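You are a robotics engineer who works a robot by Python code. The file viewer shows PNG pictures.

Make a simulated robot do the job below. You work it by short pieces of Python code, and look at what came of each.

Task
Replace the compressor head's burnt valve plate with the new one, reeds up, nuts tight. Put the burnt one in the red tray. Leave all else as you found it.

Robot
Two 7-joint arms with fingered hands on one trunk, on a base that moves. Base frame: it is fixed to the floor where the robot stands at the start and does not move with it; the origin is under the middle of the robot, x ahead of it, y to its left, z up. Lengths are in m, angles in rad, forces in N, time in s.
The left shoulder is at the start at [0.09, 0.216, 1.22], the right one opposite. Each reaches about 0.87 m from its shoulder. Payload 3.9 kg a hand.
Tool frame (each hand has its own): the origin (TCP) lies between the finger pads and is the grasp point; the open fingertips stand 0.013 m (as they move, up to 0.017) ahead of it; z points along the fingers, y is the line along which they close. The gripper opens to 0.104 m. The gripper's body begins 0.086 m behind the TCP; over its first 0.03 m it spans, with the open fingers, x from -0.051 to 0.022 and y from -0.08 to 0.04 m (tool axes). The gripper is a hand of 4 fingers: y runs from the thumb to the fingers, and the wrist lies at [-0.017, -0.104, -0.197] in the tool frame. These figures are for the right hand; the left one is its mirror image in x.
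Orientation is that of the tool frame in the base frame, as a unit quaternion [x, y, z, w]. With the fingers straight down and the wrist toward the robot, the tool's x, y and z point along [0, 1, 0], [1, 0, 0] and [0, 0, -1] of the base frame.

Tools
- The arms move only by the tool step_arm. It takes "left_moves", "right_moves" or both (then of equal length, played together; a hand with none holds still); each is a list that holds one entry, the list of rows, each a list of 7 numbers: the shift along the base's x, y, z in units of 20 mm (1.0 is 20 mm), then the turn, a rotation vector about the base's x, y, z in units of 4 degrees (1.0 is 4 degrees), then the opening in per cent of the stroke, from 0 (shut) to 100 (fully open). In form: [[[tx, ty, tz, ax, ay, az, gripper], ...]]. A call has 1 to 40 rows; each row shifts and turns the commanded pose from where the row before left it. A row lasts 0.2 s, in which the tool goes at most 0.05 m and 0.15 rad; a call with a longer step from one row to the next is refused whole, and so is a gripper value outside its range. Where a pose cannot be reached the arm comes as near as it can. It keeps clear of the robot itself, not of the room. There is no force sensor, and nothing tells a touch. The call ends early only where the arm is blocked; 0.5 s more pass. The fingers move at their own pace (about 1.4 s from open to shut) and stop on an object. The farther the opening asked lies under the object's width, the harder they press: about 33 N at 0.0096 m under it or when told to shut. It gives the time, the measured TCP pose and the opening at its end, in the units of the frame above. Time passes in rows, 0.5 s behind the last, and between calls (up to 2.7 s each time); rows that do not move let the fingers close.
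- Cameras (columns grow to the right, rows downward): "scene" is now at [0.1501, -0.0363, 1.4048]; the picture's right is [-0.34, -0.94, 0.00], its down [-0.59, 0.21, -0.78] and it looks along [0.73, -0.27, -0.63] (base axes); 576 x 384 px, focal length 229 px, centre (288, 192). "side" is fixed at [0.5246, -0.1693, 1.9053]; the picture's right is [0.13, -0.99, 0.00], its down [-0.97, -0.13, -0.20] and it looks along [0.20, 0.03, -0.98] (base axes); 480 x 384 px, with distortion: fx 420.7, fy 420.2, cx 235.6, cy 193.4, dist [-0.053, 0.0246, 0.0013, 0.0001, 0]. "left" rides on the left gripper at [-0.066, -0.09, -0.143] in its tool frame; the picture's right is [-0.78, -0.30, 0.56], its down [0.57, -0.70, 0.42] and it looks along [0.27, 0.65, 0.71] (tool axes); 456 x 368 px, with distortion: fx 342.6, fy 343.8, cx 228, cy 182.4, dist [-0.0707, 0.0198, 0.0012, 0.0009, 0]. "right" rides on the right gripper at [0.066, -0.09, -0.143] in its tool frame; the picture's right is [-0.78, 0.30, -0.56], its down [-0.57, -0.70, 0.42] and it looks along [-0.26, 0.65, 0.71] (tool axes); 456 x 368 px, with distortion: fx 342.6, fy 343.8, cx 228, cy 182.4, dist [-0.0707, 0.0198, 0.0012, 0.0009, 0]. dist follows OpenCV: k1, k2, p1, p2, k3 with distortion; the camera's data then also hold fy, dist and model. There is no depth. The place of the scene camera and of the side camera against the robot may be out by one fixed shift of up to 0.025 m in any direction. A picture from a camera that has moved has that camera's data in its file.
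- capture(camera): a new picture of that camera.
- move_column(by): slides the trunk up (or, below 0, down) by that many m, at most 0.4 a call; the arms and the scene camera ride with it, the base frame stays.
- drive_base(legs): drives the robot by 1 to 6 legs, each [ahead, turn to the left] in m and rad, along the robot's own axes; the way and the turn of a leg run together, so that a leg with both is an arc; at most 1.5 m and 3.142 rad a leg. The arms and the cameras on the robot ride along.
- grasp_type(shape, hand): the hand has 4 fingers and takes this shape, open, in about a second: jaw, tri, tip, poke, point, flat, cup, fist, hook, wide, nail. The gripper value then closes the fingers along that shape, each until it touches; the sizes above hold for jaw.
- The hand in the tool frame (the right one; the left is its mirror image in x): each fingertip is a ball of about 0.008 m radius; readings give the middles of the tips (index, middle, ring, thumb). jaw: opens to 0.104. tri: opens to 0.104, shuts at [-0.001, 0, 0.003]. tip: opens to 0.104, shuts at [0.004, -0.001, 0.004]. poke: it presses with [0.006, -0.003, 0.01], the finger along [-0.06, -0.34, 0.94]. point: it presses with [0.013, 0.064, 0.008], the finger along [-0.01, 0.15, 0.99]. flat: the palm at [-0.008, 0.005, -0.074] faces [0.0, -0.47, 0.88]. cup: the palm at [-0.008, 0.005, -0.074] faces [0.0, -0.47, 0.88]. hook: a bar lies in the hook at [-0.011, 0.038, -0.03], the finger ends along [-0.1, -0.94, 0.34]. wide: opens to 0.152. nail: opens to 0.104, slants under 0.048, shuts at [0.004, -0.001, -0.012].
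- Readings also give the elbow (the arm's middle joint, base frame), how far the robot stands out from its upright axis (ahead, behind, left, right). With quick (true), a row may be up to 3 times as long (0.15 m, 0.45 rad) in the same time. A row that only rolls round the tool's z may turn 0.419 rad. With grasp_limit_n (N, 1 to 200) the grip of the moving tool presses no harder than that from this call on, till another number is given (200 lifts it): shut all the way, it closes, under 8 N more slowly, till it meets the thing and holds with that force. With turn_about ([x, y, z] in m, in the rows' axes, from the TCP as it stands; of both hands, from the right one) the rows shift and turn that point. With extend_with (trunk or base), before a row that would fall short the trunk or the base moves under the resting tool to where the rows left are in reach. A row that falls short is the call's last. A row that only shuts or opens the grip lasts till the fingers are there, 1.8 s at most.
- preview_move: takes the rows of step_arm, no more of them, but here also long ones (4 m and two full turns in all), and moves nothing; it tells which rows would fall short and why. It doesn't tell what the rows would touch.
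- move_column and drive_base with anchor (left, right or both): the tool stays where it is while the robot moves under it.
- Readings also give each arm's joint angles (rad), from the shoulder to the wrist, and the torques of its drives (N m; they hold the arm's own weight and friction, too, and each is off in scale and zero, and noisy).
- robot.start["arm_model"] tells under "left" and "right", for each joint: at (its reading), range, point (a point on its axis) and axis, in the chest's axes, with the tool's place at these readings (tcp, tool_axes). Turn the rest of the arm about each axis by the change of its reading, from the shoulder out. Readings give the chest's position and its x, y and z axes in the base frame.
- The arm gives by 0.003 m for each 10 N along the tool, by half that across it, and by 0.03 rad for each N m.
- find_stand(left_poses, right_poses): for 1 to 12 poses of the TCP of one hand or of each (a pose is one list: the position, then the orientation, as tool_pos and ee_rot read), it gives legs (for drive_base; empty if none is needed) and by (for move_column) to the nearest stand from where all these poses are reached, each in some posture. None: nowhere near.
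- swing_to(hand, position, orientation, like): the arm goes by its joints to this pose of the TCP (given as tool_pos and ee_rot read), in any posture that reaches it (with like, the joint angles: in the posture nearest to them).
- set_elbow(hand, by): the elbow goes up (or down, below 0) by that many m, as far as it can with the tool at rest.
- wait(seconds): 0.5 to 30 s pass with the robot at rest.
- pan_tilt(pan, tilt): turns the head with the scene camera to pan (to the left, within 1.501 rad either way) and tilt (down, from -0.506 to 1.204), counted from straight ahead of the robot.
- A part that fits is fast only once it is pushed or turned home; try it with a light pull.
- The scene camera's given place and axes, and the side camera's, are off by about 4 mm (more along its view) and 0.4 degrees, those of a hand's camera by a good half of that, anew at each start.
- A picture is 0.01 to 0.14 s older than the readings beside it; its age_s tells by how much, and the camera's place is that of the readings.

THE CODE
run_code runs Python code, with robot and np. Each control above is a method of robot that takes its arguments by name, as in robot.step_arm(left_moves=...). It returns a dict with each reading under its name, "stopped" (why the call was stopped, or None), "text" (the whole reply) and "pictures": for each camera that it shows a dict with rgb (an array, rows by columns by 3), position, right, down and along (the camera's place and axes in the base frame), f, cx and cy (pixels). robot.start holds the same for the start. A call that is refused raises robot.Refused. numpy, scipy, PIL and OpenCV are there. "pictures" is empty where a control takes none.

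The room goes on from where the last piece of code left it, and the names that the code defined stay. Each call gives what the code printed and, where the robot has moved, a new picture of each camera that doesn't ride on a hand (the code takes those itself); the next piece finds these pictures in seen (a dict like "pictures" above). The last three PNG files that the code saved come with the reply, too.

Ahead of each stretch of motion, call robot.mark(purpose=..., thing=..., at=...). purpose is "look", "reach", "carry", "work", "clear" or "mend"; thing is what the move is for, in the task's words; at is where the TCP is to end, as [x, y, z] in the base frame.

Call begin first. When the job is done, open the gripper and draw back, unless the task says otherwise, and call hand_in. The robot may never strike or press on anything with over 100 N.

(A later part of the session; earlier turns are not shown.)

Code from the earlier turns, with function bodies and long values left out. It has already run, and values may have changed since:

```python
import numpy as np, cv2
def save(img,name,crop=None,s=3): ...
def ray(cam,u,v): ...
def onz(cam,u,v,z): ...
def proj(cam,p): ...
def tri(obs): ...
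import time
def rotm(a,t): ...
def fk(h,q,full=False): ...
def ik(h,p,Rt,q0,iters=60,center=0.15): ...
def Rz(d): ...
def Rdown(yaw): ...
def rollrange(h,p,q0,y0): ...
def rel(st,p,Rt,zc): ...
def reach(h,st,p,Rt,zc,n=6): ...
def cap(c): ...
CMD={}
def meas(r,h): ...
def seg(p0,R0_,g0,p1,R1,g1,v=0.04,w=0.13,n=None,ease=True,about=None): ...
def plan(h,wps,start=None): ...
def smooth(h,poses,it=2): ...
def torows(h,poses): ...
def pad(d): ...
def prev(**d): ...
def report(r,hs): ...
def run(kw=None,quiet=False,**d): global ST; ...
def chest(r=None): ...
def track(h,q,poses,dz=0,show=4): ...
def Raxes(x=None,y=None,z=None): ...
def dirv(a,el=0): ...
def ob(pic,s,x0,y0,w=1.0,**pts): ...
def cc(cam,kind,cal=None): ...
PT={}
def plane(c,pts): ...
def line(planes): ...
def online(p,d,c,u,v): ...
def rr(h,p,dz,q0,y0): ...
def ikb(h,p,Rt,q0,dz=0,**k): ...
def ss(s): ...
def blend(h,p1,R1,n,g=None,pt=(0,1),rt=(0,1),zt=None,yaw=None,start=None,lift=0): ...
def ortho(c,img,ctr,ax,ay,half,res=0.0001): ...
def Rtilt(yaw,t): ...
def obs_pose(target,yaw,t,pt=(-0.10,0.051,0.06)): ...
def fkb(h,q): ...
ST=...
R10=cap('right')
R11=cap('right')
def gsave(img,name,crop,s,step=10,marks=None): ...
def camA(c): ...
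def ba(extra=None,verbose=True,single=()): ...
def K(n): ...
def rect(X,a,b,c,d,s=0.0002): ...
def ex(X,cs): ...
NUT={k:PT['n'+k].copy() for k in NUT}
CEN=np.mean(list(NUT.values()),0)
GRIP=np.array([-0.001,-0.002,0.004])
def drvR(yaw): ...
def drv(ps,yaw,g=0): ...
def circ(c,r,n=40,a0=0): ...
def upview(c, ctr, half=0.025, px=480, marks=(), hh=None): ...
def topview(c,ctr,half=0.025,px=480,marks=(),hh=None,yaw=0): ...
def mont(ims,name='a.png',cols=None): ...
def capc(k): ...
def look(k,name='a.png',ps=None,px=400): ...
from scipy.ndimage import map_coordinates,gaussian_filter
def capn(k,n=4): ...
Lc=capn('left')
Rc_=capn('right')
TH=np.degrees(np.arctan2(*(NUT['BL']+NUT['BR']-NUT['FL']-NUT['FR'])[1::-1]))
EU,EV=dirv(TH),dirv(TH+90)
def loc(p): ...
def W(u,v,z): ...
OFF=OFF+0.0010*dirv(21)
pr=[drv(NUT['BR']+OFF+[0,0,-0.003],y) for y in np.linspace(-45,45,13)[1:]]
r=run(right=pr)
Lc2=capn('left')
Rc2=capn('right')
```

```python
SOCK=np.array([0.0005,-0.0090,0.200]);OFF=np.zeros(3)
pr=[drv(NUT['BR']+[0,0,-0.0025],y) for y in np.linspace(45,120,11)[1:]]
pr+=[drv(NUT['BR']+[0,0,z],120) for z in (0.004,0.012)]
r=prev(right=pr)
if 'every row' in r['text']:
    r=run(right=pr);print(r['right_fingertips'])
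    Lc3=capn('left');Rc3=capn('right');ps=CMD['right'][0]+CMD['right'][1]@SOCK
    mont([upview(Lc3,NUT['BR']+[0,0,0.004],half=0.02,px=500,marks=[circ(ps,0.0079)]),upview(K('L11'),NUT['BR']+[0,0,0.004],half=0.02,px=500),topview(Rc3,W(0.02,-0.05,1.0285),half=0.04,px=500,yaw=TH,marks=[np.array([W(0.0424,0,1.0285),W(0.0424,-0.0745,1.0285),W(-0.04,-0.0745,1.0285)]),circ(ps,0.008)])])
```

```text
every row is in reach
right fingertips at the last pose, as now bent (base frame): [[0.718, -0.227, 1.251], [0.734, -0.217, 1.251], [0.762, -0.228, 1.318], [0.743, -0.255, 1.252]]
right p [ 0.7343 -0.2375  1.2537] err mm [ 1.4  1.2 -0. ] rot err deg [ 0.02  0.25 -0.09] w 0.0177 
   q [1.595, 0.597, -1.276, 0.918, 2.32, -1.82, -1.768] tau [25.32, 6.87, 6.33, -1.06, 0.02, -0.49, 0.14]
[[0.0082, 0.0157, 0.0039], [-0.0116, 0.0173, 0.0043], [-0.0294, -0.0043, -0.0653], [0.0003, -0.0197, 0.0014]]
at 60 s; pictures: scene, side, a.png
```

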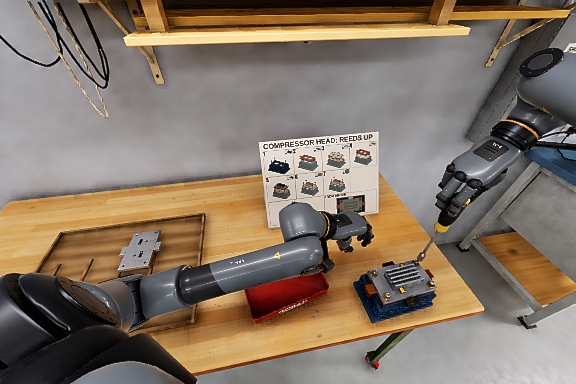

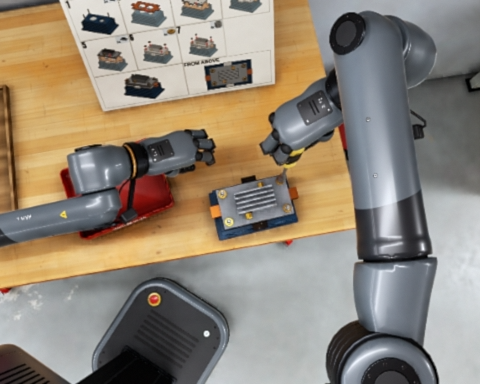

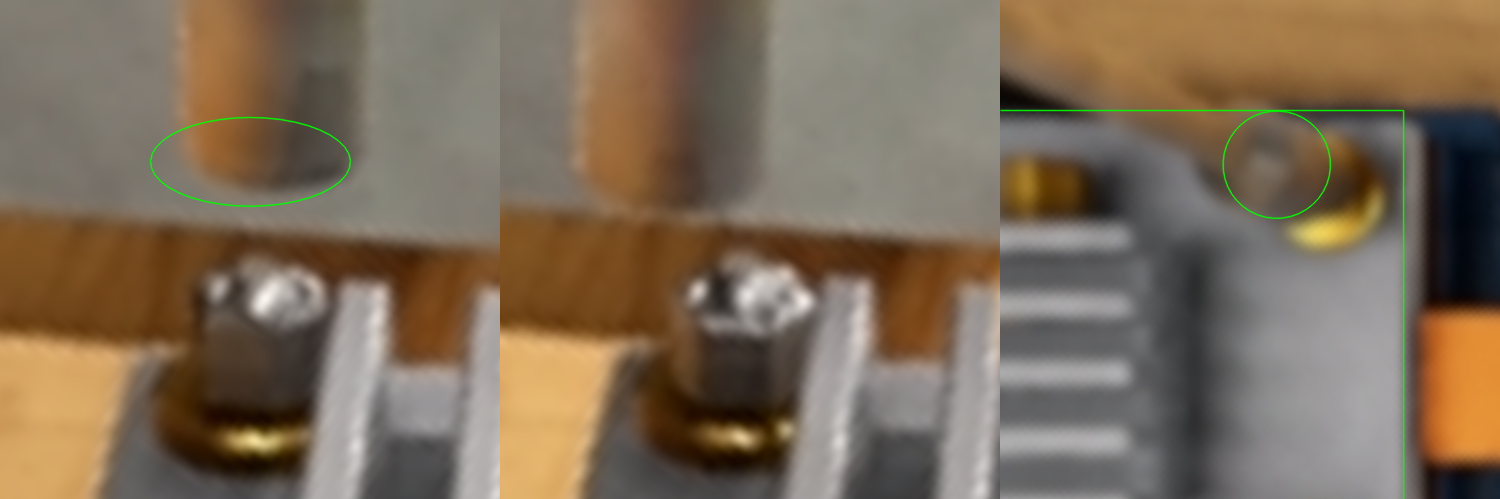

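```python
def reg(c,ref,box):
    # shift the principal point of c so that it matches ref inside box (same viewpoint)
    x0,y0,x1,y1=box;g=lambda a:cv2.cvtColor(a['rgb'],cv2.COLOR_RGB2GRAY).astype(np.float32)
    M=np.eye(2,3,dtype=np.float32);mask=np.zeros(g(c).shape,np.uint8);mask[y0:y1,x0:x1]=255
    _,M=cv2.findTransformECC(g(ref),g(c),M,cv2.MOTION_TRANSLATION,(3,100,1e-6),mask,1)
    o=dict(ref);o['rgb']=c['rgb'];o['cx']=ref['cx']+M[0,2];o['cy']=ref['cy']+M[1,2];return o,M[:,2]
ims=[]
for c in (K('L11'),Lc,Lc2,Lc3):
    o,sh=reg(c,K('L11'),(345,110,440,200));print(sh)
    im=upview(o,NUT['BR']+[0,0,-0.003],half=0.012,px=400)
    im=(255*(im/255.)**0.7).astype(np.uint8)
    for y in (100,200,300): im[y,::4]=(0,255,0)
    im[::4,200]=(0,255,0);ims.append(im)
mont(ims)
```

```text
[-0. -0.]
[-1.5442  1.3606]
[-1.2688  0.5053]
[-0.0592 -0.0132]
at 60 s; pictures: a.png
```

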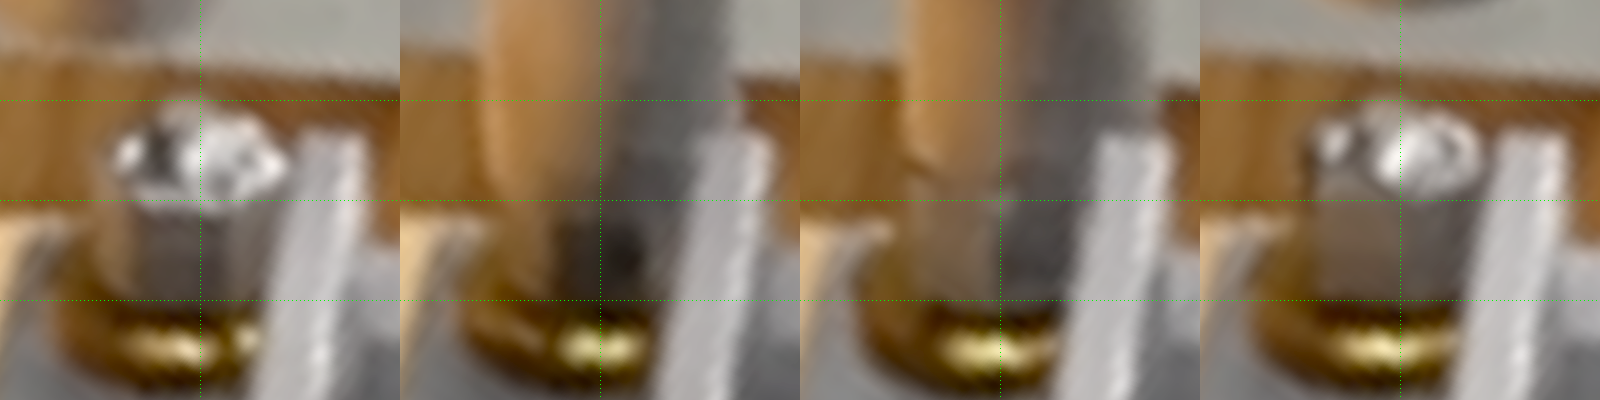

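```python
SOCK=np.array([-0.0005,-0.0090,0.200])
def arc(ps0,ps1,y0,y1,step=14):
    n=int(np.ceil(abs(y1-y0)/step))+2;w=np.r_[0.4,0.75,np.ones(n-4),0.75,0.4] if n>=5 else np.ones(n)
    s=np.cumsum(w)/w.sum();ps0=np.array(ps0);ps1=np.array(ps1)
    return [drv(ps0+(ps1-ps0)*a,y0+(y1-y0)*a) for a in s]
top=NUT['BR']+[0,0,0.0006]
back=arc(top+[0,0,0.012],top+[0,0,0.006],120,-115,16)
try:
    r=run(right=back);QK=None
except robot.Refused as ex_:
    print(ex_);QK=dict(quick=True);r=run(QK,right=back)
print(r['clock'])
Lc4=capn('left',2);Rc4=capn('right',2);ps=CMD['right'][0]+CMD['right'][1]@SOCK
o,sh=reg(Lc4,K('L11'),(345,110,440,200))
mont([upview(o,NUT['BR']+[0,0,0.004],half=0.02,px=400,marks=[circ(ps,0.0079)]),topview(Rc4,W(0.02,-0.05,1.0285),half=0.04,px=400,yaw=TH,marks=[np.array([W(0.0424,0,1.0285),W(0.0424,-0.0745,1.0285),W(-0.04,-0.0745,1.0285)]),circ(ps,0.008)])])
```

```text
right p [ 0.735  -0.2426  1.2485] err mm [ 0.1 -0.7  0.2] rot err deg [-0.05  0.24  0.15] w 0.0171 
   q [2.0, 0.49, -1.901, 1.412, 1.868, -1.765, 2.681] tau [21.6, 7.87, 5.14, -5.5, -1.58, -1.11, 0.08]
64.5
at 64 s; pictures: scene, side, a.png
```

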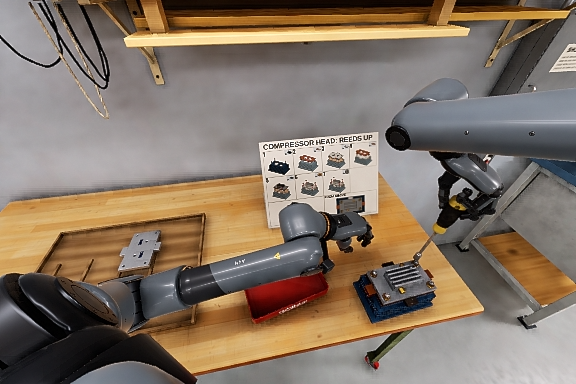

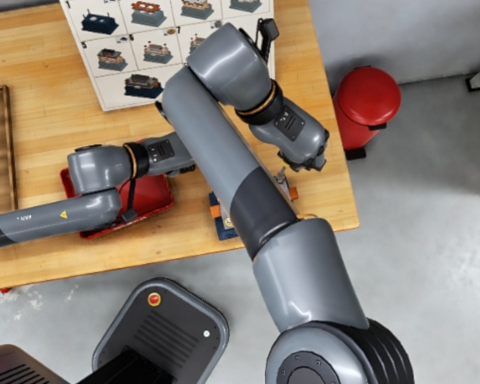

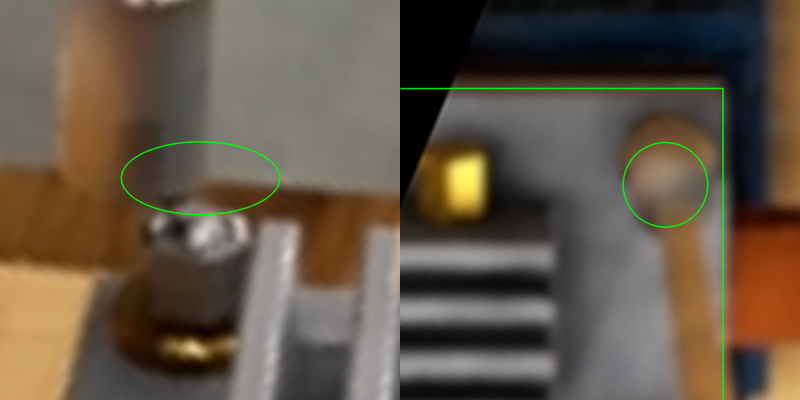

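```python
ims=[]
for c in (R10,R11,Rc_,Rc2,Rc3,Rc4):
    a=cv2.resize(c['rgb'][185:345,85:285],None,fx=2.5,fy=2.5,interpolation=cv2.INTER_CUBIC).copy()
    for (u,v) in [(109,313),(170,277),(243,230)]: cv2.drawMarker(a,(int((u-85)*2.5),int((v-185)*2.5)),(0,255,0),cv2.MARKER_CROSS,14,1)
    ims.append(a)
mont(ims,cols=3);print(ST['right_fingertips'])
```

```text
[[0.0082, 0.0157, 0.0039], [-0.0104, 0.016, 0.0049], [-0.0294, -0.0043, -0.0653], [0.0015, -0.0198, 0.003]]
at 64 s; pictures: a.png
```

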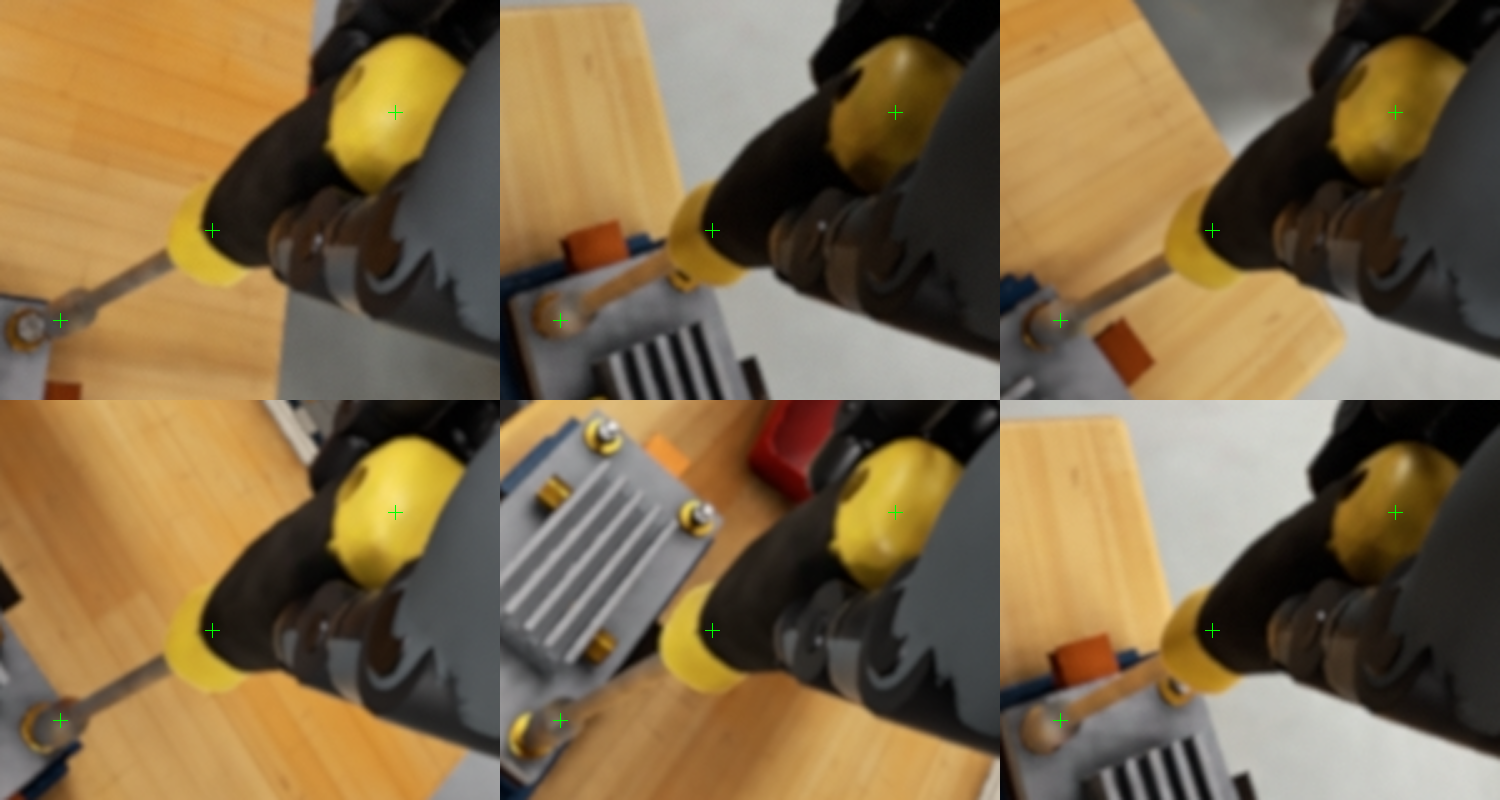

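```python
from scipy.optimize import minimize
def intool(c,r,h):
    pm,Rm=meas(r,h);o=dict(c);o['position']=Rm.T@(c['position']-pm)
    for k in ('right','down','along'): o[k]=Rm.T@c[k]
    return o
RT=intool(Rc4,ST,'right');LT=intool(Lc4,ST,'left');print(RT['position'],LT['position'])
def grads(c,sig):
    a=c['rgb'].astype(np.float32);a=np.sqrt(a/255)*255
    return [np.stack([gaussian_filter(a[...,k],sig,order=o) for k in range(3)],-1) for o in ((0,1),(1,0))]
def gsamp(G,uv,n):
    xy=(uv-0.5).astype(np.float32)[None]
    f=lambda g:np.stack([map_coordinates(g[...,k],[xy[0,:,1],xy[0,:,0]],order=1,mode='constant') for k in range(3)],-1)
    return np.linalg.norm(f(G[0])*n[:,:1]+f(G[1])*n[:,1:],axis=1)
def sil(c,s,g,tmax=0.118,arcend=True):
    d=(g-s)/np.linalg.norm(g-s);w=s-c['position'];e=np.cross(d,w);e/=np.linalg.norm(e);f=np.cross(e,d);f*=-np.sign(f@w)
    t=np.r_[np.linspace(0.002,0.017,12),np.linspace(0.03,tmax,24)];rad=np.where(t<0.02,0.0077,0.0035)
    Pp=[s+t[:,None]*d+sg*rad[:,None]*e for sg in (-1,1)];T=[np.tile(d,(len(t),1))]*2
    if arcend:
        a=np.linspace(0.25,np.pi-0.25,16);Pp.append(s+0.0075*(np.cos(a)[:,None]*e+np.sin(a)[:,None]*f));T.append(-np.sin(a)[:,None]*e+np.cos(a)[:,None]*f)
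    Pp=np.vstack(Pp);T=np.vstack(T);uv=proj(c,Pp);tt=proj(c,Pp+T*1e-4)-uv;tt/=np.linalg.norm(tt,axis=1)[:,None]
    return uv,np.c_[-tt[:,1],tt[:,0]]
def fitsock(l,r_,pose=None,rng=0.007,show=None):
    p,Rm=pose or CMD['right'][:2];rt=dict(RT);rt['rgb']=r_['rgb'];GL=grads(l,0.8);GR=grads(r_,0.9)
    def sc(x):
        s=np.array([x[0],x[1],SOCK[2]+x[4]]);g=GRIP+[x[2],x[3],0];sh=np.r_[x[5],x[6],0]
        a=np.minimum(gsamp(GL,*sil(l,p+Rm@s+sh,p+Rm@g+sh)),14).mean();b=np.minimum(gsamp(GR,*sil(rt,s,g,0.085)),9).mean()
        return -(a+1.5*b)+0.25*((x[2]**2+x[3]**2)/0.002**2+x[4]**2/0.001**2+(x[5]**2+x[6]**2)/0.001**2)
    gs=np.arange(-rng,rng+1e-9,0.001);cand=sorted([(sc([SOCK[0]+a,SOCK[1]+b,0,0,0,0,0]),a,b) for a in gs for b in gs])[:3]
    best=min([minimize(lambda y:sc(y*1e-3),np.array([SOCK[0]+a,SOCK[1]+b,0,0,0,0,0])*1e3,method='Powell',options=dict(xtol=0.05,ftol=1e-3)) for _,a,b in cand],key=lambda o:o.fun)
    x=best.x*1e-3;s=np.array([x[0],x[1],SOCK[2]+x[4]]);g=GRIP+[x[2],x[3],0];sh=np.r_[x[5],x[6],0]
    if show is not None:
        for c,uv in ((l,sil(l,p+Rm@s+sh,p+Rm@g+sh)[0]),(rt,sil(rt,s,g,0.085)[0])):
            u,v=uv[0].astype(int);x0=int(np.clip(u-35,0,456-70));y0=int(np.clip(v-45,0,368-70))
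            a=cv2.resize(c['rgb'][y0:y0+70,x0:x0+70],None,fx=4,fy=4,interpolation=cv2.INTER_CUBIC).copy()
            for q in uv: cv2.circle(a,(int((q[0]-x0)*4),int((q[1]-y0)*4)),1,(0,255,0),-1)
            show.append(a)
    return s,g,sh,best.fun
sh_=[]
o,_=reg(Lc4,K('L11'),(345,110,440,200));t=time.time();print(fitsock(o,Rc4,show=sh_),time.time()-t)
S_=SOCK.copy();SOCK=np.array([0.0005,-0.0090,0.200]);pose=drv(NUT['BR']+[0,0,0.012],120)[:2]
o,_=reg(Lc3,K('L11'),(345,110,440,200));print(fitsock(o,Rc3,pose,show=sh_));SOCK=S_
mont(sh_)
```

```text
[ 0.067  -0.0935 -0.1445] [-0.0685 -0.0907 -0.146 ]
(array([ 0.0049, -0.0135,  0.2001]), array([-0.0005, -0.0025,  0.004 ]), array([-0.0001, -0.0002,  0.    ]), np.float64(-24.632198632938362)) 0.9992187023162842
(array([ 0.0019, -0.0105,  0.1999]), array([-0.0006, -0.0015,  0.004 ]), array([0.0009, 0.    , 0.    ]), np.float64(-22.456823287347486))
at 64 s; pictures: a.png
```

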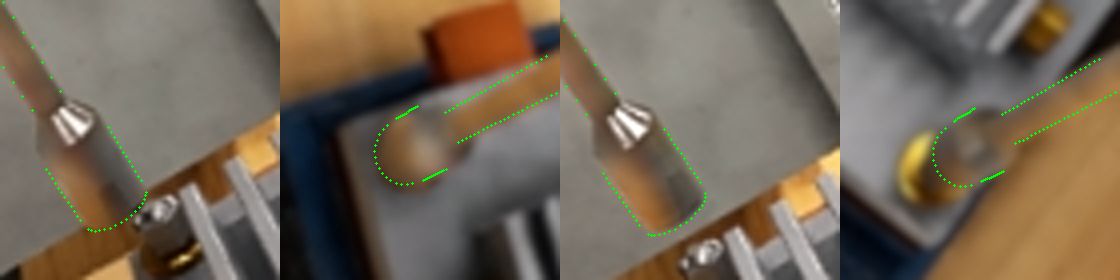

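```python
SOCK=np.array([0.0049,-0.0135,0.200]);YAW=-115
REF=K('L11');BOX=(345,110,440,200)
def stroke(top,y0,y1,press=0.003,hover=0.007,step=13,kw=None,dz=0.0):
    top=np.array(top)
    dn=[drv(top+[0,0,z],y0) for z in (0.005,0.002,-0.001,-press)]
    tu=arc(top+[0,0,-press],top+[0,0,-press+dz],y0,y1,step)
    up=[drv(top+[0,0,z],y1) for z in (0.001,hover)]
    return dn,tu,up
def nutview(l,k,px=300,half=0.012,dz=0.0):
    im=upview(l,NUT[k]+[0,0,-0.003+dz],half=half,px=px);im=(255*(im/255.)**0.7).astype(np.uint8)
    for y in (px//4,px//2,3*px//4): im[y,::4]=(0,255,0)
    im[::4,px//2]=(0,255,0);return im
def aim(show=None):
    global SOCK
    l=capn('left',2);r_=capn('right',1);o,_=reg(l,REF,BOX);s,g,sh,f=fitsock(o,r_,show=show)
    print('sock',np.round(s*1e3,1),'grip',np.round(g*1e3,1),'sh',np.round(sh[:2]*1e3,1),round(f,1));SOCK=np.array([s[0],s[1],SOCK[2]+0.5*(s[2]-SOCK[2])]);return o
top=NUT['BR']+[0,0,0.0006]
dn,tu,up=stroke(top,-115,120,dz=0.0006)
r=run(right=dn+tu);print(r['right_fingertips'])
ims=[];l=capn('left',2);o,_=reg(l,REF,BOX);ims.append(nutview(o,'BR'));print(fitsock(o,capn('right',1)))
r=run(right=up+arc(top+[0,0,0.007],top+[0,0,0.007],120,-120,18));print(r['right_fingertips'],r['clock'])
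o=aim(ims);ims.append(nutview(o,'BR'));ims.append(nutview(REF,'BR'));mont(ims)
```

```text
right p [ 0.7343 -0.2364  1.2397] err mm [ 1.4  2.5 -0.5] rot err deg [ 0.26 -0.18  0.15] w 0.0162 
   q [1.578, 0.599, -1.297, 0.909, 2.344, -1.792, -1.815] tau [25.96, 6.12, 6.22, -0.53, 0.24, -0.4, 0.14]
[[0.0082, 0.0157, 0.0039], [-0.0104, 0.016, 0.0049], [-0.0294, -0.0043, -0.0653], [0.0015, -0.0198, 0.003]]
(array([ 0.0042, -0.0084,  0.2002]), array([-0.0024, -0.0003,  0.004 ]), array([ 0.0005, -0.0001,  0.    ]), np.float64(-22.777666514437698))
right p [ 0.7346 -0.2405  1.2499] err mm [-0.2  1.4  0.3] rot err deg [ 0.05 -0.02  0.2 ] w 0.0161 
   q [2.014, 0.426, -1.946, 1.307, 1.96, -1.799, 2.688] tau [23.05, 8.74, 4.73, -5.59, -1.57, -1.29, 0.07]
[[0.0082, 0.0152, 0.0047], [-0.0116, 0.0162, 0.0033], [-0.0294, -0.0043, -0.0653], [0.0004, -0.0197, 0.0029]] 74.0
sock [  5.2 -14.  200.9] grip [-1.2 -1.8  4. ] sh [-0.   0.4] -24.1
at 74 s; pictures: scene, side, a.png
```

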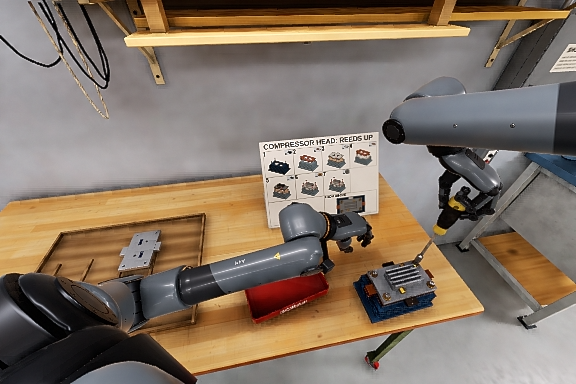

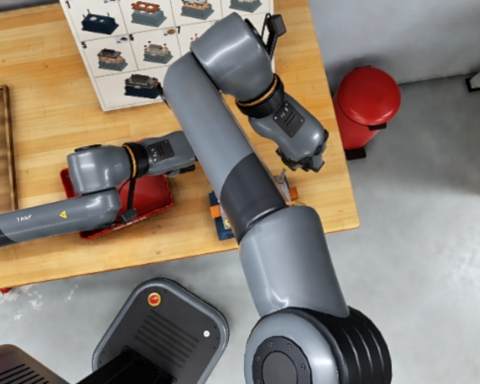

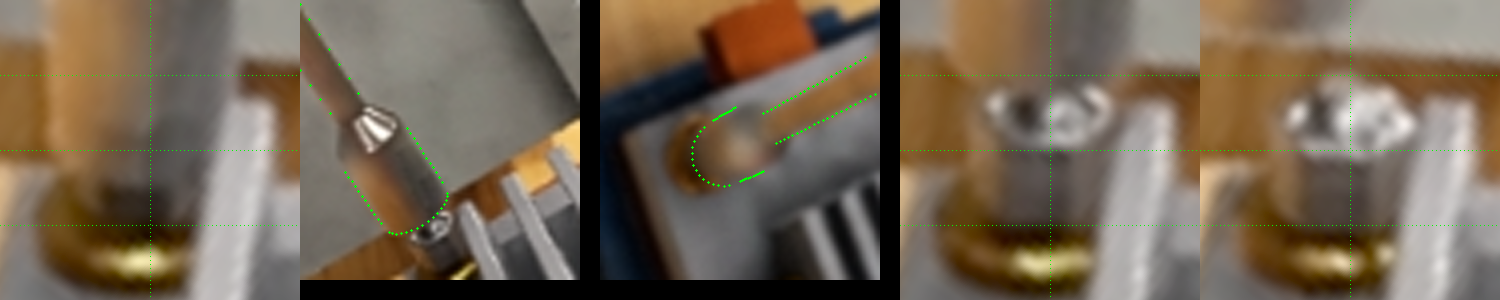

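```python
def cycle(k,rise,y0=-124,y1=120,press=0.004,dz=0.0006,back=True,hover=0.009):
    top=NUT[k]+[0,0,rise]
    dn,tu,up=stroke(top,y0,y1,press=press,dz=dz,hover=hover)
    r=run(right=dn+tu,quiet=True);p,Rm=meas(r,'right');print('  end err',np.round((p-CMD['right'][0])*1e3,1),'tau',r['right_joint torques'],r['stopped'])
    l=capn('left',1)
    if r['stopped']: return l
    r=run(right=up+(arc(top+[0,0,hover],top+[0,0,hover],y1,y0,18) if back else []),quiet=True)
    return l
RISE=dict(FL=0,BL=0,BR=0.001,FR=0);ims=[];ims2=[]
for i in range(2):
    l=cycle('BR',RISE['BR']);RISE['BR']+=0.0006
    ims2.append(nutview(reg(l,REF,BOX)[0],'BR'))
    if ST['stopped']: break
    o=aim();ims.append(nutview(o,'BR'))
mont(ims2+ims+[nutview(REF,'BR')]);report(ST,['right'])
```

```text
end err [ 0.5  0.1 -0.8] tau [25.86, 5.96, 6.1, -1.04, 0.09, -0.46, 0.17] None
sock [  6.4 -14.3 201.7] grip [-1.2 -2.   4. ] sh [-0.1  0.4] -23.9
  end err [ 1.1  1.  -0.6] tau [25.08, 5.75, 5.85, -0.35, 0.0, -0.38, 0.14] None
sock [  0.1 -17.4 202. ] grip [-1.7 -1.3  4. ] sh [0.5 1. ] -23.0
right p [ 0.736  -0.2406  1.2525] err mm [ 1.3  1.3 -1.3] rot err deg [ 0.03  0.   -0.11] w 0.0152 
   q [2.028, 0.382, -1.983, 1.229, 2.037, -1.819, 2.698] tau [21.95, 7.89, 4.35, -6.15, -1.57, -1.31, 0.08]
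at 93 s; pictures: scene, side, a.png
```

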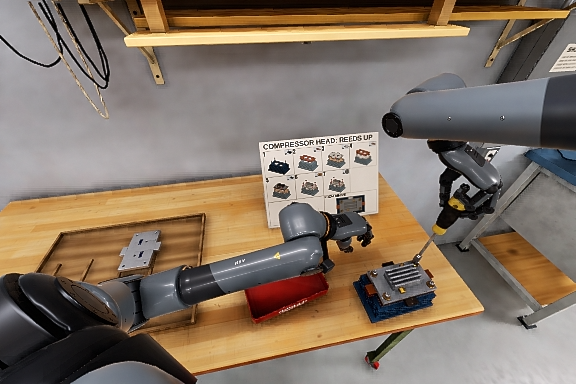

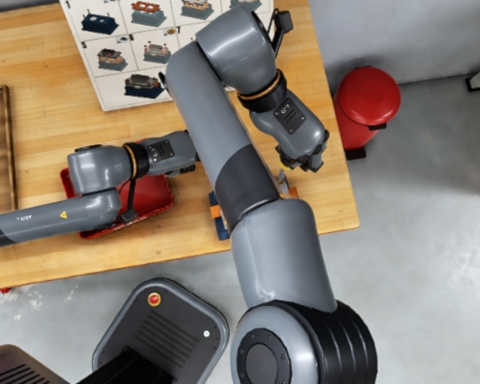

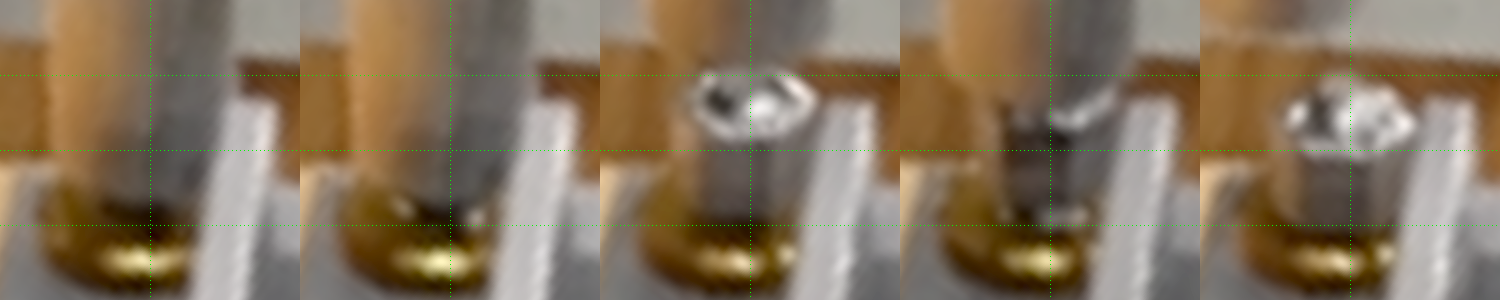

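```python
ims=[];o=aim(ims);r_=capn('right',2)
a=cv2.resize(r_['rgb'][185:345,85:285],None,fx=2.5,fy=2.5,interpolation=cv2.INTER_CUBIC).copy()
for (u,v) in [(109,313),(170,277),(243,230)]: cv2.drawMarker(a,(int((u-85)*2.5),int((v-185)*2.5)),(0,255,0),cv2.MARKER_CROSS,14,1)
mont(ims+[nutview(o,'BR',px=400,half=0.016)],'a.png');mont([a],'b.png');print(ST['right_fingertips'])
```

```text
sock [  0.9 -17.2 202.6] grip [-1.8 -2.   4. ] sh [0.5 0.6] -23.4
[[0.0077, 0.0158, 0.0054], [-0.0116, 0.0162, 0.0033], [-0.0294, -0.0043, -0.0653], [-0.0012, -0.0201, 0.0025]]
at 93 s; pictures: a.png, b.png
```

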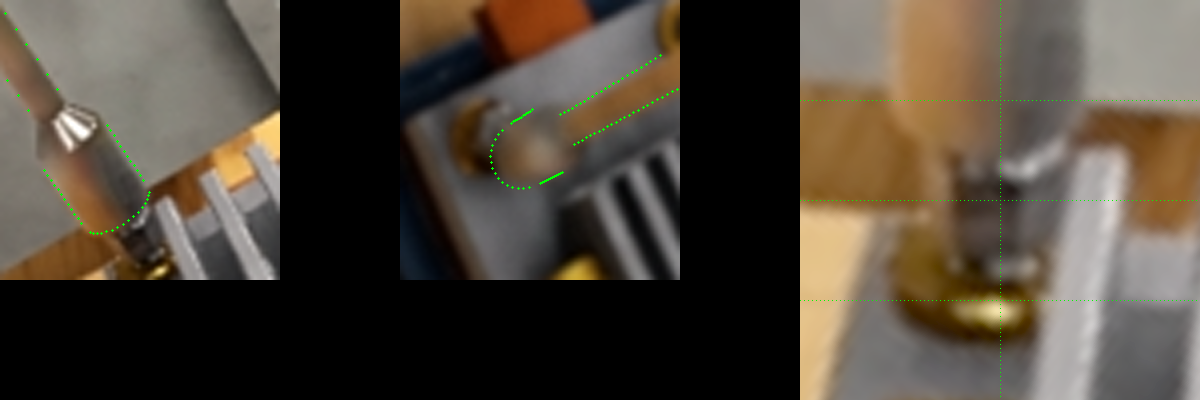

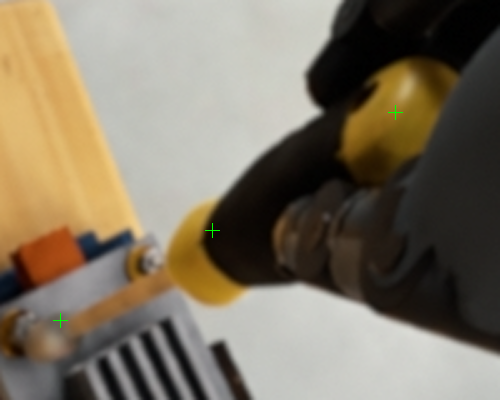

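```python
RISE['BR']=0.0024;SOCK=np.array([0.0005,-0.0172,0.203])
top=NUT['BR']+[0,0,RISE['BR']]
dn,tu,up=stroke(top,-124,56,press=0.004)
tu=arc(top+[0,0,-0.004],top+[0,0,-0.004],-124,-30,13)+arc(top+[0,0,-0.004],top+[0,0,-0.009],-30,56,13)
r=run(right=dn+tu);print(r['right_fingertips'])
ims=[];l=capn('left',2);o,_=reg(l,REF,BOX);r_=capn('right',1);print(fitsock(o,r_,show=ims))
c=cap('scene');ims.append(cv2.resize(c['rgb'][160:270,410:520],None,fx=4,fy=4,interpolation=cv2.INTER_CUBIC))
mont(ims+[nutview(o,'BR',px=400,half=0.016)])
```

```text
right p [ 0.735  -0.2363  1.246 ] err mm [0.2 1.6 7.4] rot err deg [-0.22 -0.2   0.02] w 0.0163 
   q [1.646, 1.098, -1.525, 1.662, 2.292, -0.841, -0.756] tau [12.01, 2.93, 2.95, -0.97, -0.56, -0.59, 0.0]
[[0.0077, 0.0158, 0.0054], [-0.0116, 0.0162, 0.0033], [-0.0294, -0.0043, -0.0653], [0.0, -0.0191, 0.0032]]
(array([-0.0009, -0.0185,  0.2031]), array([-0.0024,  0.0011,  0.004 ]), array([ 0.0001, -0.0001,  0.    ]), np.float64(-24.566782744247032))
at 99 s; pictures: scene, side, a.png
```

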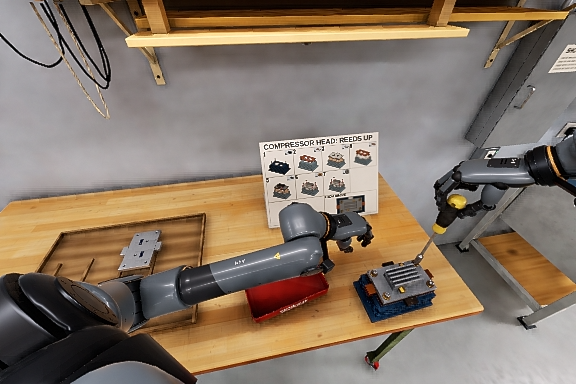

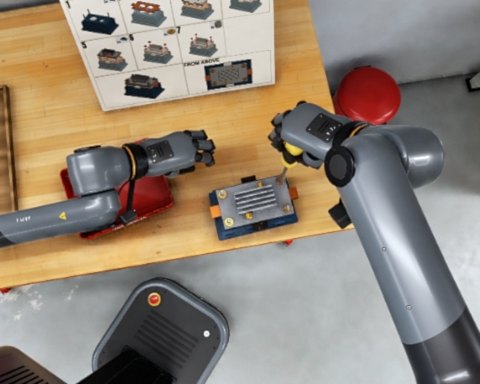

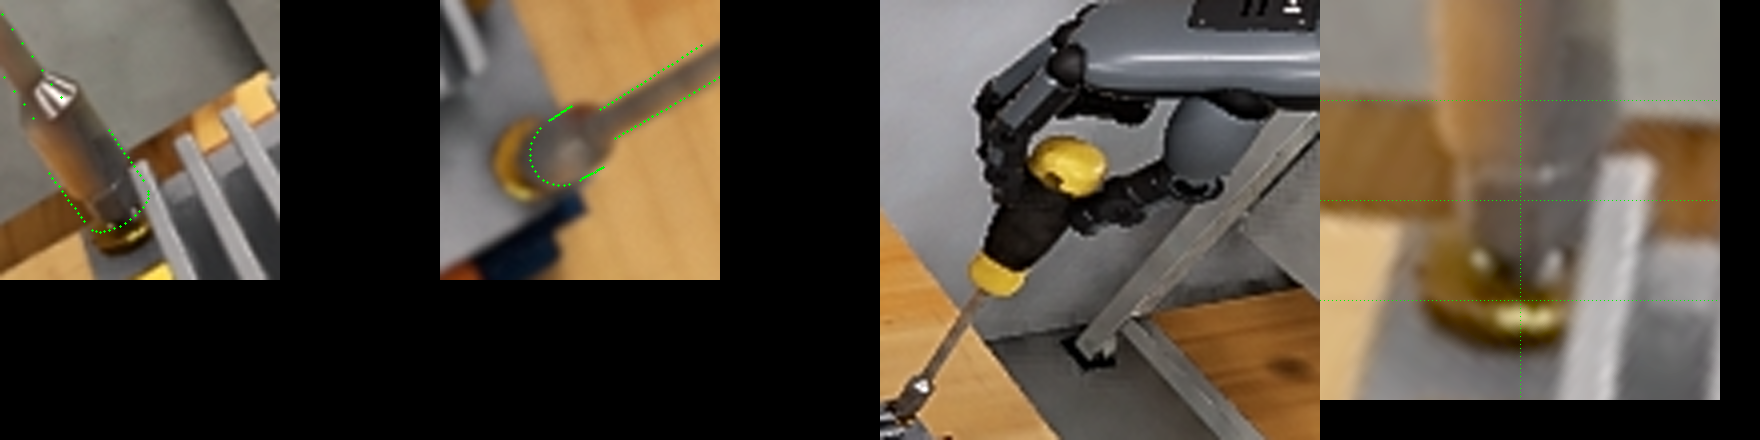

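```python
robot.mark(purpose='mend',thing='nut driver',at=(CMD['right'][0]+[0,0,-0.03]).tolist())
pr=plan('right',[dict(n=3),dict(d=[0,0,-0.014],n=5,ease=False)])
r=run(dict(grasp_limit_n=4),right=pr);print(r['right_fingertips'])
def handpic():
    l=capn('left',1);o,_=reg(l,REF,BOX);r_=capn('right',1);c=cap('scene')
    mont([cv2.resize(c['rgb'][160:270,410:520],None,fx=4,fy=4,interpolation=cv2.INTER_CUBIC),cv2.resize(r_['rgb'][150:350,85:305],None,fx=2,fy=2,interpolation=cv2.INTER_CUBIC),nutview(o,'BR',px=400,half=0.016)])
handpic()
```

```text
right p [ 0.7364 -0.2369  1.2227] err mm [ 1.6  1.  -1.9] rot err deg [-0.13  0.12  0.14] w 0.0191 
   q [1.634, 1.084, -1.56, 1.662, 2.299, -0.805, -0.78] tau [20.92, 5.76, 8.9, -2.66, -0.36, 0.83, 0.12]
[[0.0078, 0.0137, 0.0031], [-0.0114, 0.0185, 0.0037], [-0.0297, -0.0052, -0.0607], [0.0012, -0.0198, 0.0033]]
at 101 s; pictures: scene, side, a.png
```

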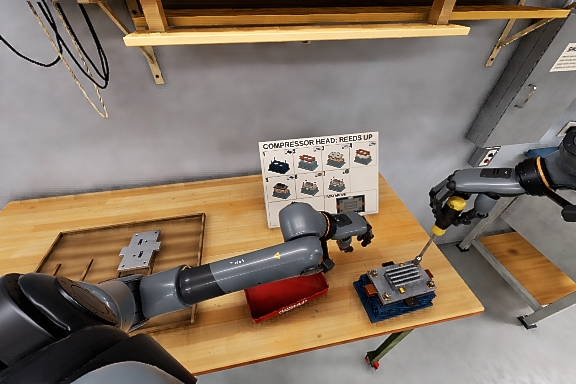

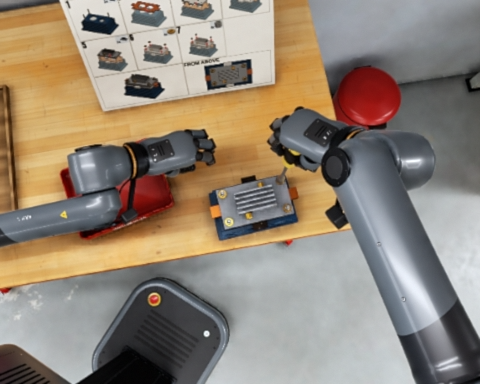

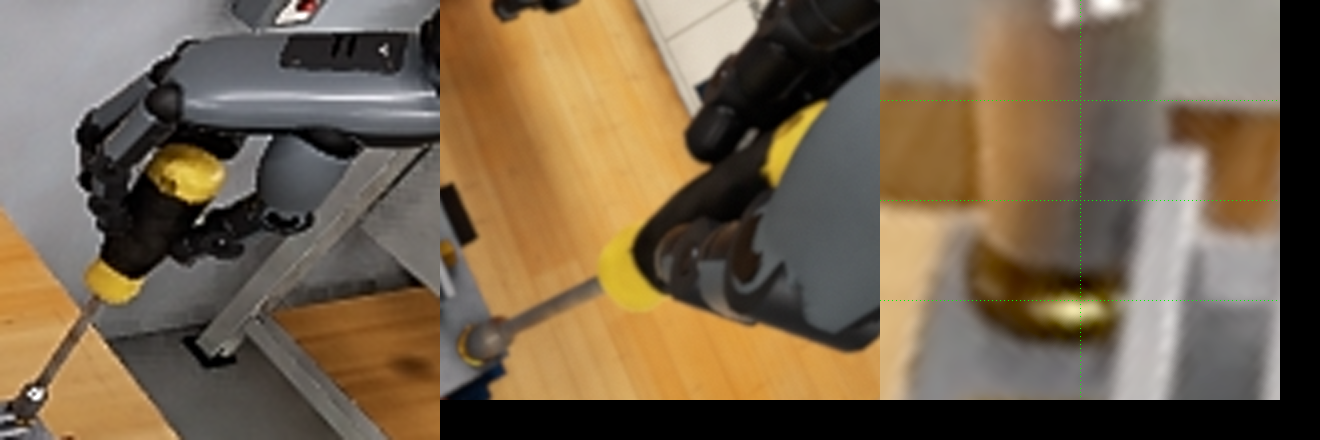

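```python
def fitsock(l,r_,pose=None,rng=0.007,show=None,sg=0.002,sz=0.001):
    p,Rm=pose or CMD['right'][:2];rt=dict(RT);rt['rgb']=r_['rgb'];GL=grads(l,0.8);GR=grads(r_,0.9)
    def sc(x):
        s=np.array([x[0],x[1],SOCK[2]+x[4]]);g=GRIP+[x[2],x[3],0];sh=np.r_[x[5],x[6],0]
        a=np.minimum(gsamp(GL,*sil(l,p+Rm@s+sh,p+Rm@g+sh)),14).mean();b=np.minimum(gsamp(GR,*sil(rt,s,g,0.085)),9).mean()
        return -(a+1.5*b)+0.25*((x[2]**2+x[3]**2)/sg**2+x[4]**2/sz**2+(x[5]**2+x[6]**2)/0.001**2)
    gs=np.arange(-rng,rng+1e-9,0.001);cand=sorted([(sc([SOCK[0]+a,SOCK[1]+b,0,0,0,0,0]),a,b) for a in gs for b in gs])[:3]
    best=min([minimize(lambda y:sc(y*1e-3),np.array([SOCK[0]+a,SOCK[1]+b,0,0,0,0,0])*1e3,method='Powell',options=dict(xtol=0.05,ftol=1e-4)) for _,a,b in cand],key=lambda o:o.fun)
    x=best.x*1e-3;s=np.array([x[0],x[1],SOCK[2]+x[4]]);g=GRIP+[x[2],x[3],0];sh=np.r_[x[5],x[6],0]
    if show is not None:
        for c,uv in ((l,sil(l,p+Rm@s+sh,p+Rm@g+sh)[0]),(rt,sil(rt,s,g,0.085)[0])):
            u,v=uv[0].astype(int);x0=int(np.clip(u-35,0,456-70));y0=int(np.clip(v-45,0,368-70))
            a=cv2.resize(c['rgb'][y0:y0+70,x0:x0+70],None,fx=4,fy=4,interpolation=cv2.INTER_CUBIC).copy()
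            for q in uv: cv2.circle(a,(int((q[0]-x0)*4),int((q[1]-y0)*4)),1,(0,255,0),-1)
            show.append(a)
    return s,g,sh,best.fun
pm,Rm=meas(ST,'right');SOCK=Rm.T@(NUT['BR']+[0,0,-0.0065]-pm);print(SOCK)
ims=[];l=capn('left',2);o,_=reg(l,REF,BOX);r_=capn('right',2);s,g,sh,f=fitsock(o,r_,(pm,Rm),show=ims,sg=0.008,sz=0.003,rng=0.003);print(s,g,sh,f)
mont(ims)
rt=dict(RT);rt['rgb']=r_['rgb'];d=(g-s)/np.linalg.norm(g-s)
def ring(c0,rad,d):
    a=np.cross(d,[1,0,0]);a/=np.linalg.norm(a);b=np.cross(d,a);t=np.linspace(0,2*np.pi,40);return c0+rad*(np.cos(t)[:,None]*a+np.sin(t)[:,None]*b)
gsave(r_,'b.png',(130,160,330,330),5,marks=[proj(rt,ring(s+d*t_,rad,d)) for t_,rad in ((0.128,0.012),(0.146,0.0125),(0.213,0.0155))]+[proj(rt,t_) for t_ in ST['right_fingertips']])
```

```text
[ 0.001  -0.0171  0.1869]
[-0.0018 -0.0177  0.187 ] [-0.0027  0.0004  0.004 ] [-0.0001 -0.      0.    ] -25.573608226350824
at 101 s; pictures: a.png, b.png
```

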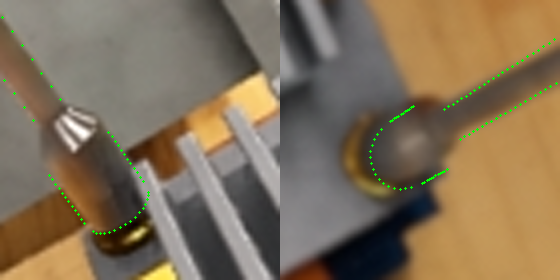

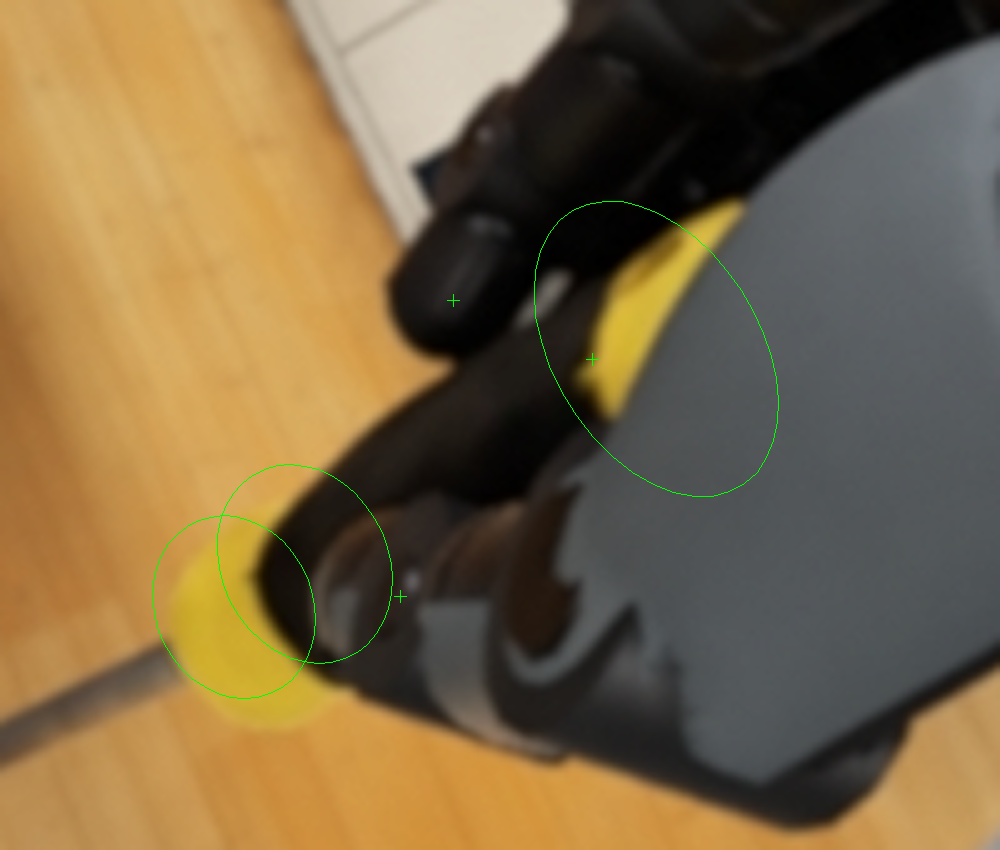

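```python
def ov(c,s,g,tips=None):
    rt=dict(RT);rt['rgb']=c['rgb'];s=np.array(s);g=np.array(g);d=(g-s)/np.linalg.norm(g-s)
    a=cv2.resize(c['rgb'][170:345,85:305],None,fx=3,fy=3,interpolation=cv2.INTER_CUBIC).copy()
    for t_,rad in ((0,0.0077),(0.128,0.012),(0.146,0.0125),(0.213,0.0155)):
        pts=np.round((proj(rt,ring(s+d*t_,rad,d))-[85,170])*3*16).astype(np.int32);cv2.polylines(a,[pts.reshape(-1,1,2)],False,(0,255,0),1,cv2.LINE_AA,4)
    return a
mont([ov(R10,[0,-0.0057,0.199],[-0.001,-0.002,0.004]),ov(r_,[-0.0018,-0.0177,0.187],[-0.010,-0.001,0.004])])
p2=pm+Rm@np.array([-0.010,-0.001,0.004]);print(p2,pm+Rm@np.array([-0.001,-0.001,0.004]))
sd=capc('side');s0=NUT['BR']+[0,0,-0.0065];dd=(p2-s0)/np.linalg.norm(p2-s0)
gsave(sd,'b.png',(265,115,325,195),8,marks=[proj(sd,ring(s0+dd*t_,rad,dd)) for t_,rad in ((0,0.0077),(0.128,0.012),(0.146,0.0125),(0.213,0.0155))])
```

```text
[ 0.7443 -0.2431  1.2187] [ 0.7369 -0.2381  1.2186]
at 101 s; pictures: a.png, b.png
```

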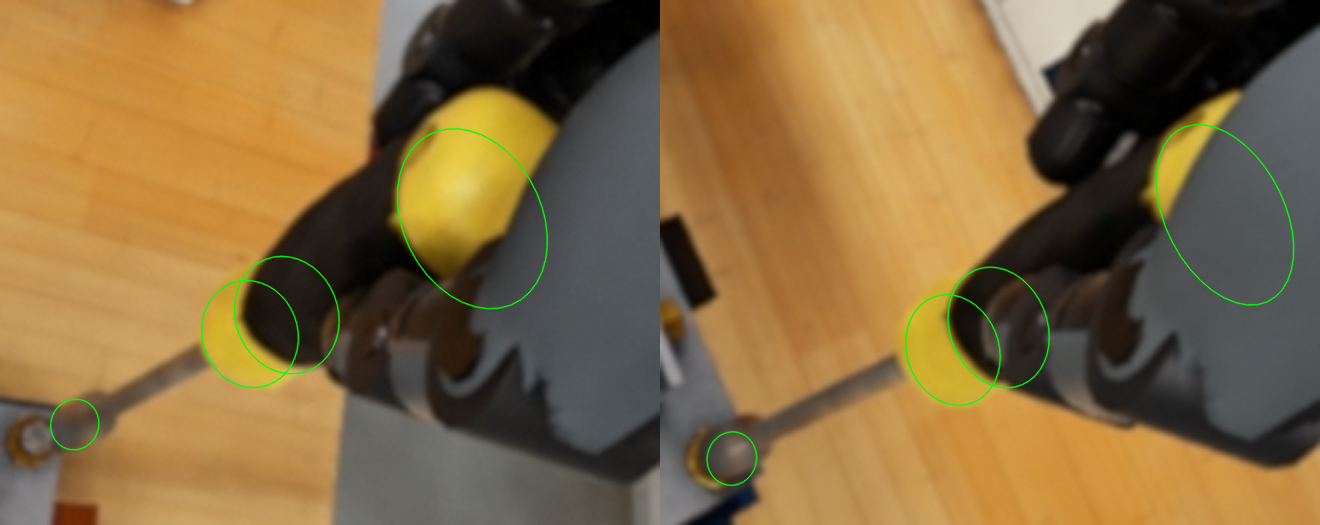

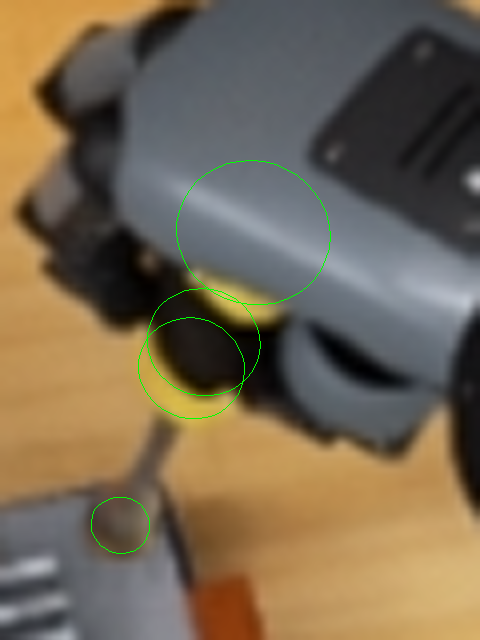

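```python
p2=pm+Rm@np.array([-0.0085,-0.001,0.004]);s0=NUT['BR']+[0,0,-0.0065];dd=(p2-s0)/np.linalg.norm(p2-s0)
ps=s0+dd*0.083
Rs=Raxes(y=dirv(-35),z=dirv(-125,-18));print(ps,Rs)
tcp=ps-Rs@np.array([0,0,0.001])
pl=blend('left',tcp-0.05*Rs[:,2]+[0,0,0.005],Rs,13,g=30,lift=0.01);pl+=plan('left',[dict(p=tcp,n=4)],start=pl[-1])
r=prev(left=pl);track('left',np.array(ST['left_joint angles']),pl)
for p,Rm_,g in pl[::3]: print('ring',p+Rm_@[0.045,0.03,0.008],'cam',p+Rm_@[-0.066,-0.09,-0.143],'wrist',p+Rm_@[0.017,-0.104,-0.197])
```

```text
[ 0.7385 -0.2409  1.1179] [[ 0.1772  0.8192 -0.5455]
 [ 0.2531 -0.5736 -0.7791]
 [-0.9511 -0.     -0.309 ]]
every row is in reach
left fingertips at the last pose, as now bent (base frame): [[0.75, -0.256, 1.124], [0.754, -0.251, 1.106], [0.76, -0.243, 1.089], [0.722, -0.232, 1.117]]
   3 [ 0.21  0.63 -0.54  2.08  0.64 -0.83  0.43] 0.0
   7 [ 0.32  0.52 -0.46  1.87  1.05 -0.8   0.51] 0.0
   11 [ 0.38  0.39 -0.4   1.67  1.32 -0.76  0.54] 0.0
   15 [ 0.4   0.32 -0.46  1.61  1.29 -0.68  0.56] 0.0
   16 [ 0.4   0.31 -0.48  1.6   1.27 -0.67  0.56] 0.0
ring [ 0.7929 -0.0808  1.0908] cam [0.617  0.0044 1.1971] wrist [0.6734 0.0756 1.239 ]
ring [ 0.7979 -0.1077  1.0953] cam [ 0.6483 -0.0111  1.2287] wrist [0.7096 0.0659 1.2463]
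ring [ 0.7999 -0.1474  1.0965] cam [ 0.694  -0.029   1.2524] wrist [0.7521 0.0506 1.2353]
ring [ 0.7974 -0.1878  1.0961] cam [ 0.7361 -0.0448  1.2552] wrist [0.7809 0.0312 1.208 ]
ring [ 0.7945 -0.2132  1.0934] cam [ 0.7589 -0.0549  1.2456] wrist [0.7916 0.0162 1.1834]
ring [ 0.7724 -0.2448  1.0768] cam [ 0.7368 -0.0865  1.2291] wrist [ 0.7695 -0.0153  1.1668]
at 101 s; pictures: scene, side
```

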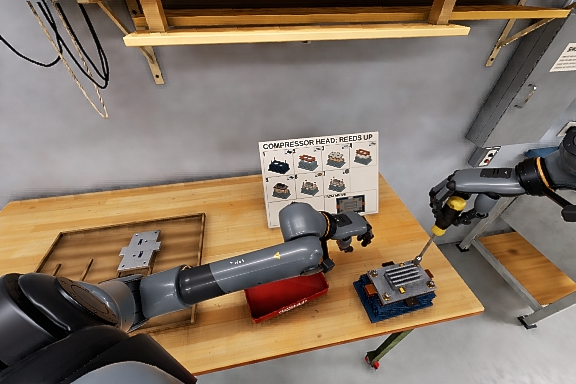

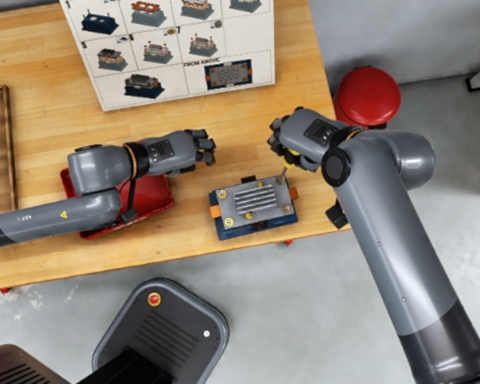

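```python
robot.mark(purpose='mend',thing='nut driver',at=tcp.tolist())
r=run(left=pl[:13])
l=capn('left',1)
gsave(l,'a.png',(0,0,456,368),2.5,marks=[proj(l,np.array([s0,s0+dd*0.228])),proj(l,ps)]+[proj(l,ring(s0+dd*t_,rad,dd)) for t_,rad in ((0,0.0077),(0.128,0.012),(0.146,0.0125),(0.213,0.0155))])
```

```text
left p [ 0.7652 -0.201   1.138 ] err mm [-1.1  0.2 -0.7] rot err deg [-0.14 -0.14  0.04] w 0.0309 
   q [0.382, 0.358, -0.368, 1.644, 1.349, -0.773, 0.524] tau [9.2, 2.41, 1.98, 9.21, 0.04, 0.69, -0.05]
at 104 s; pictures: scene, side, a.png
```

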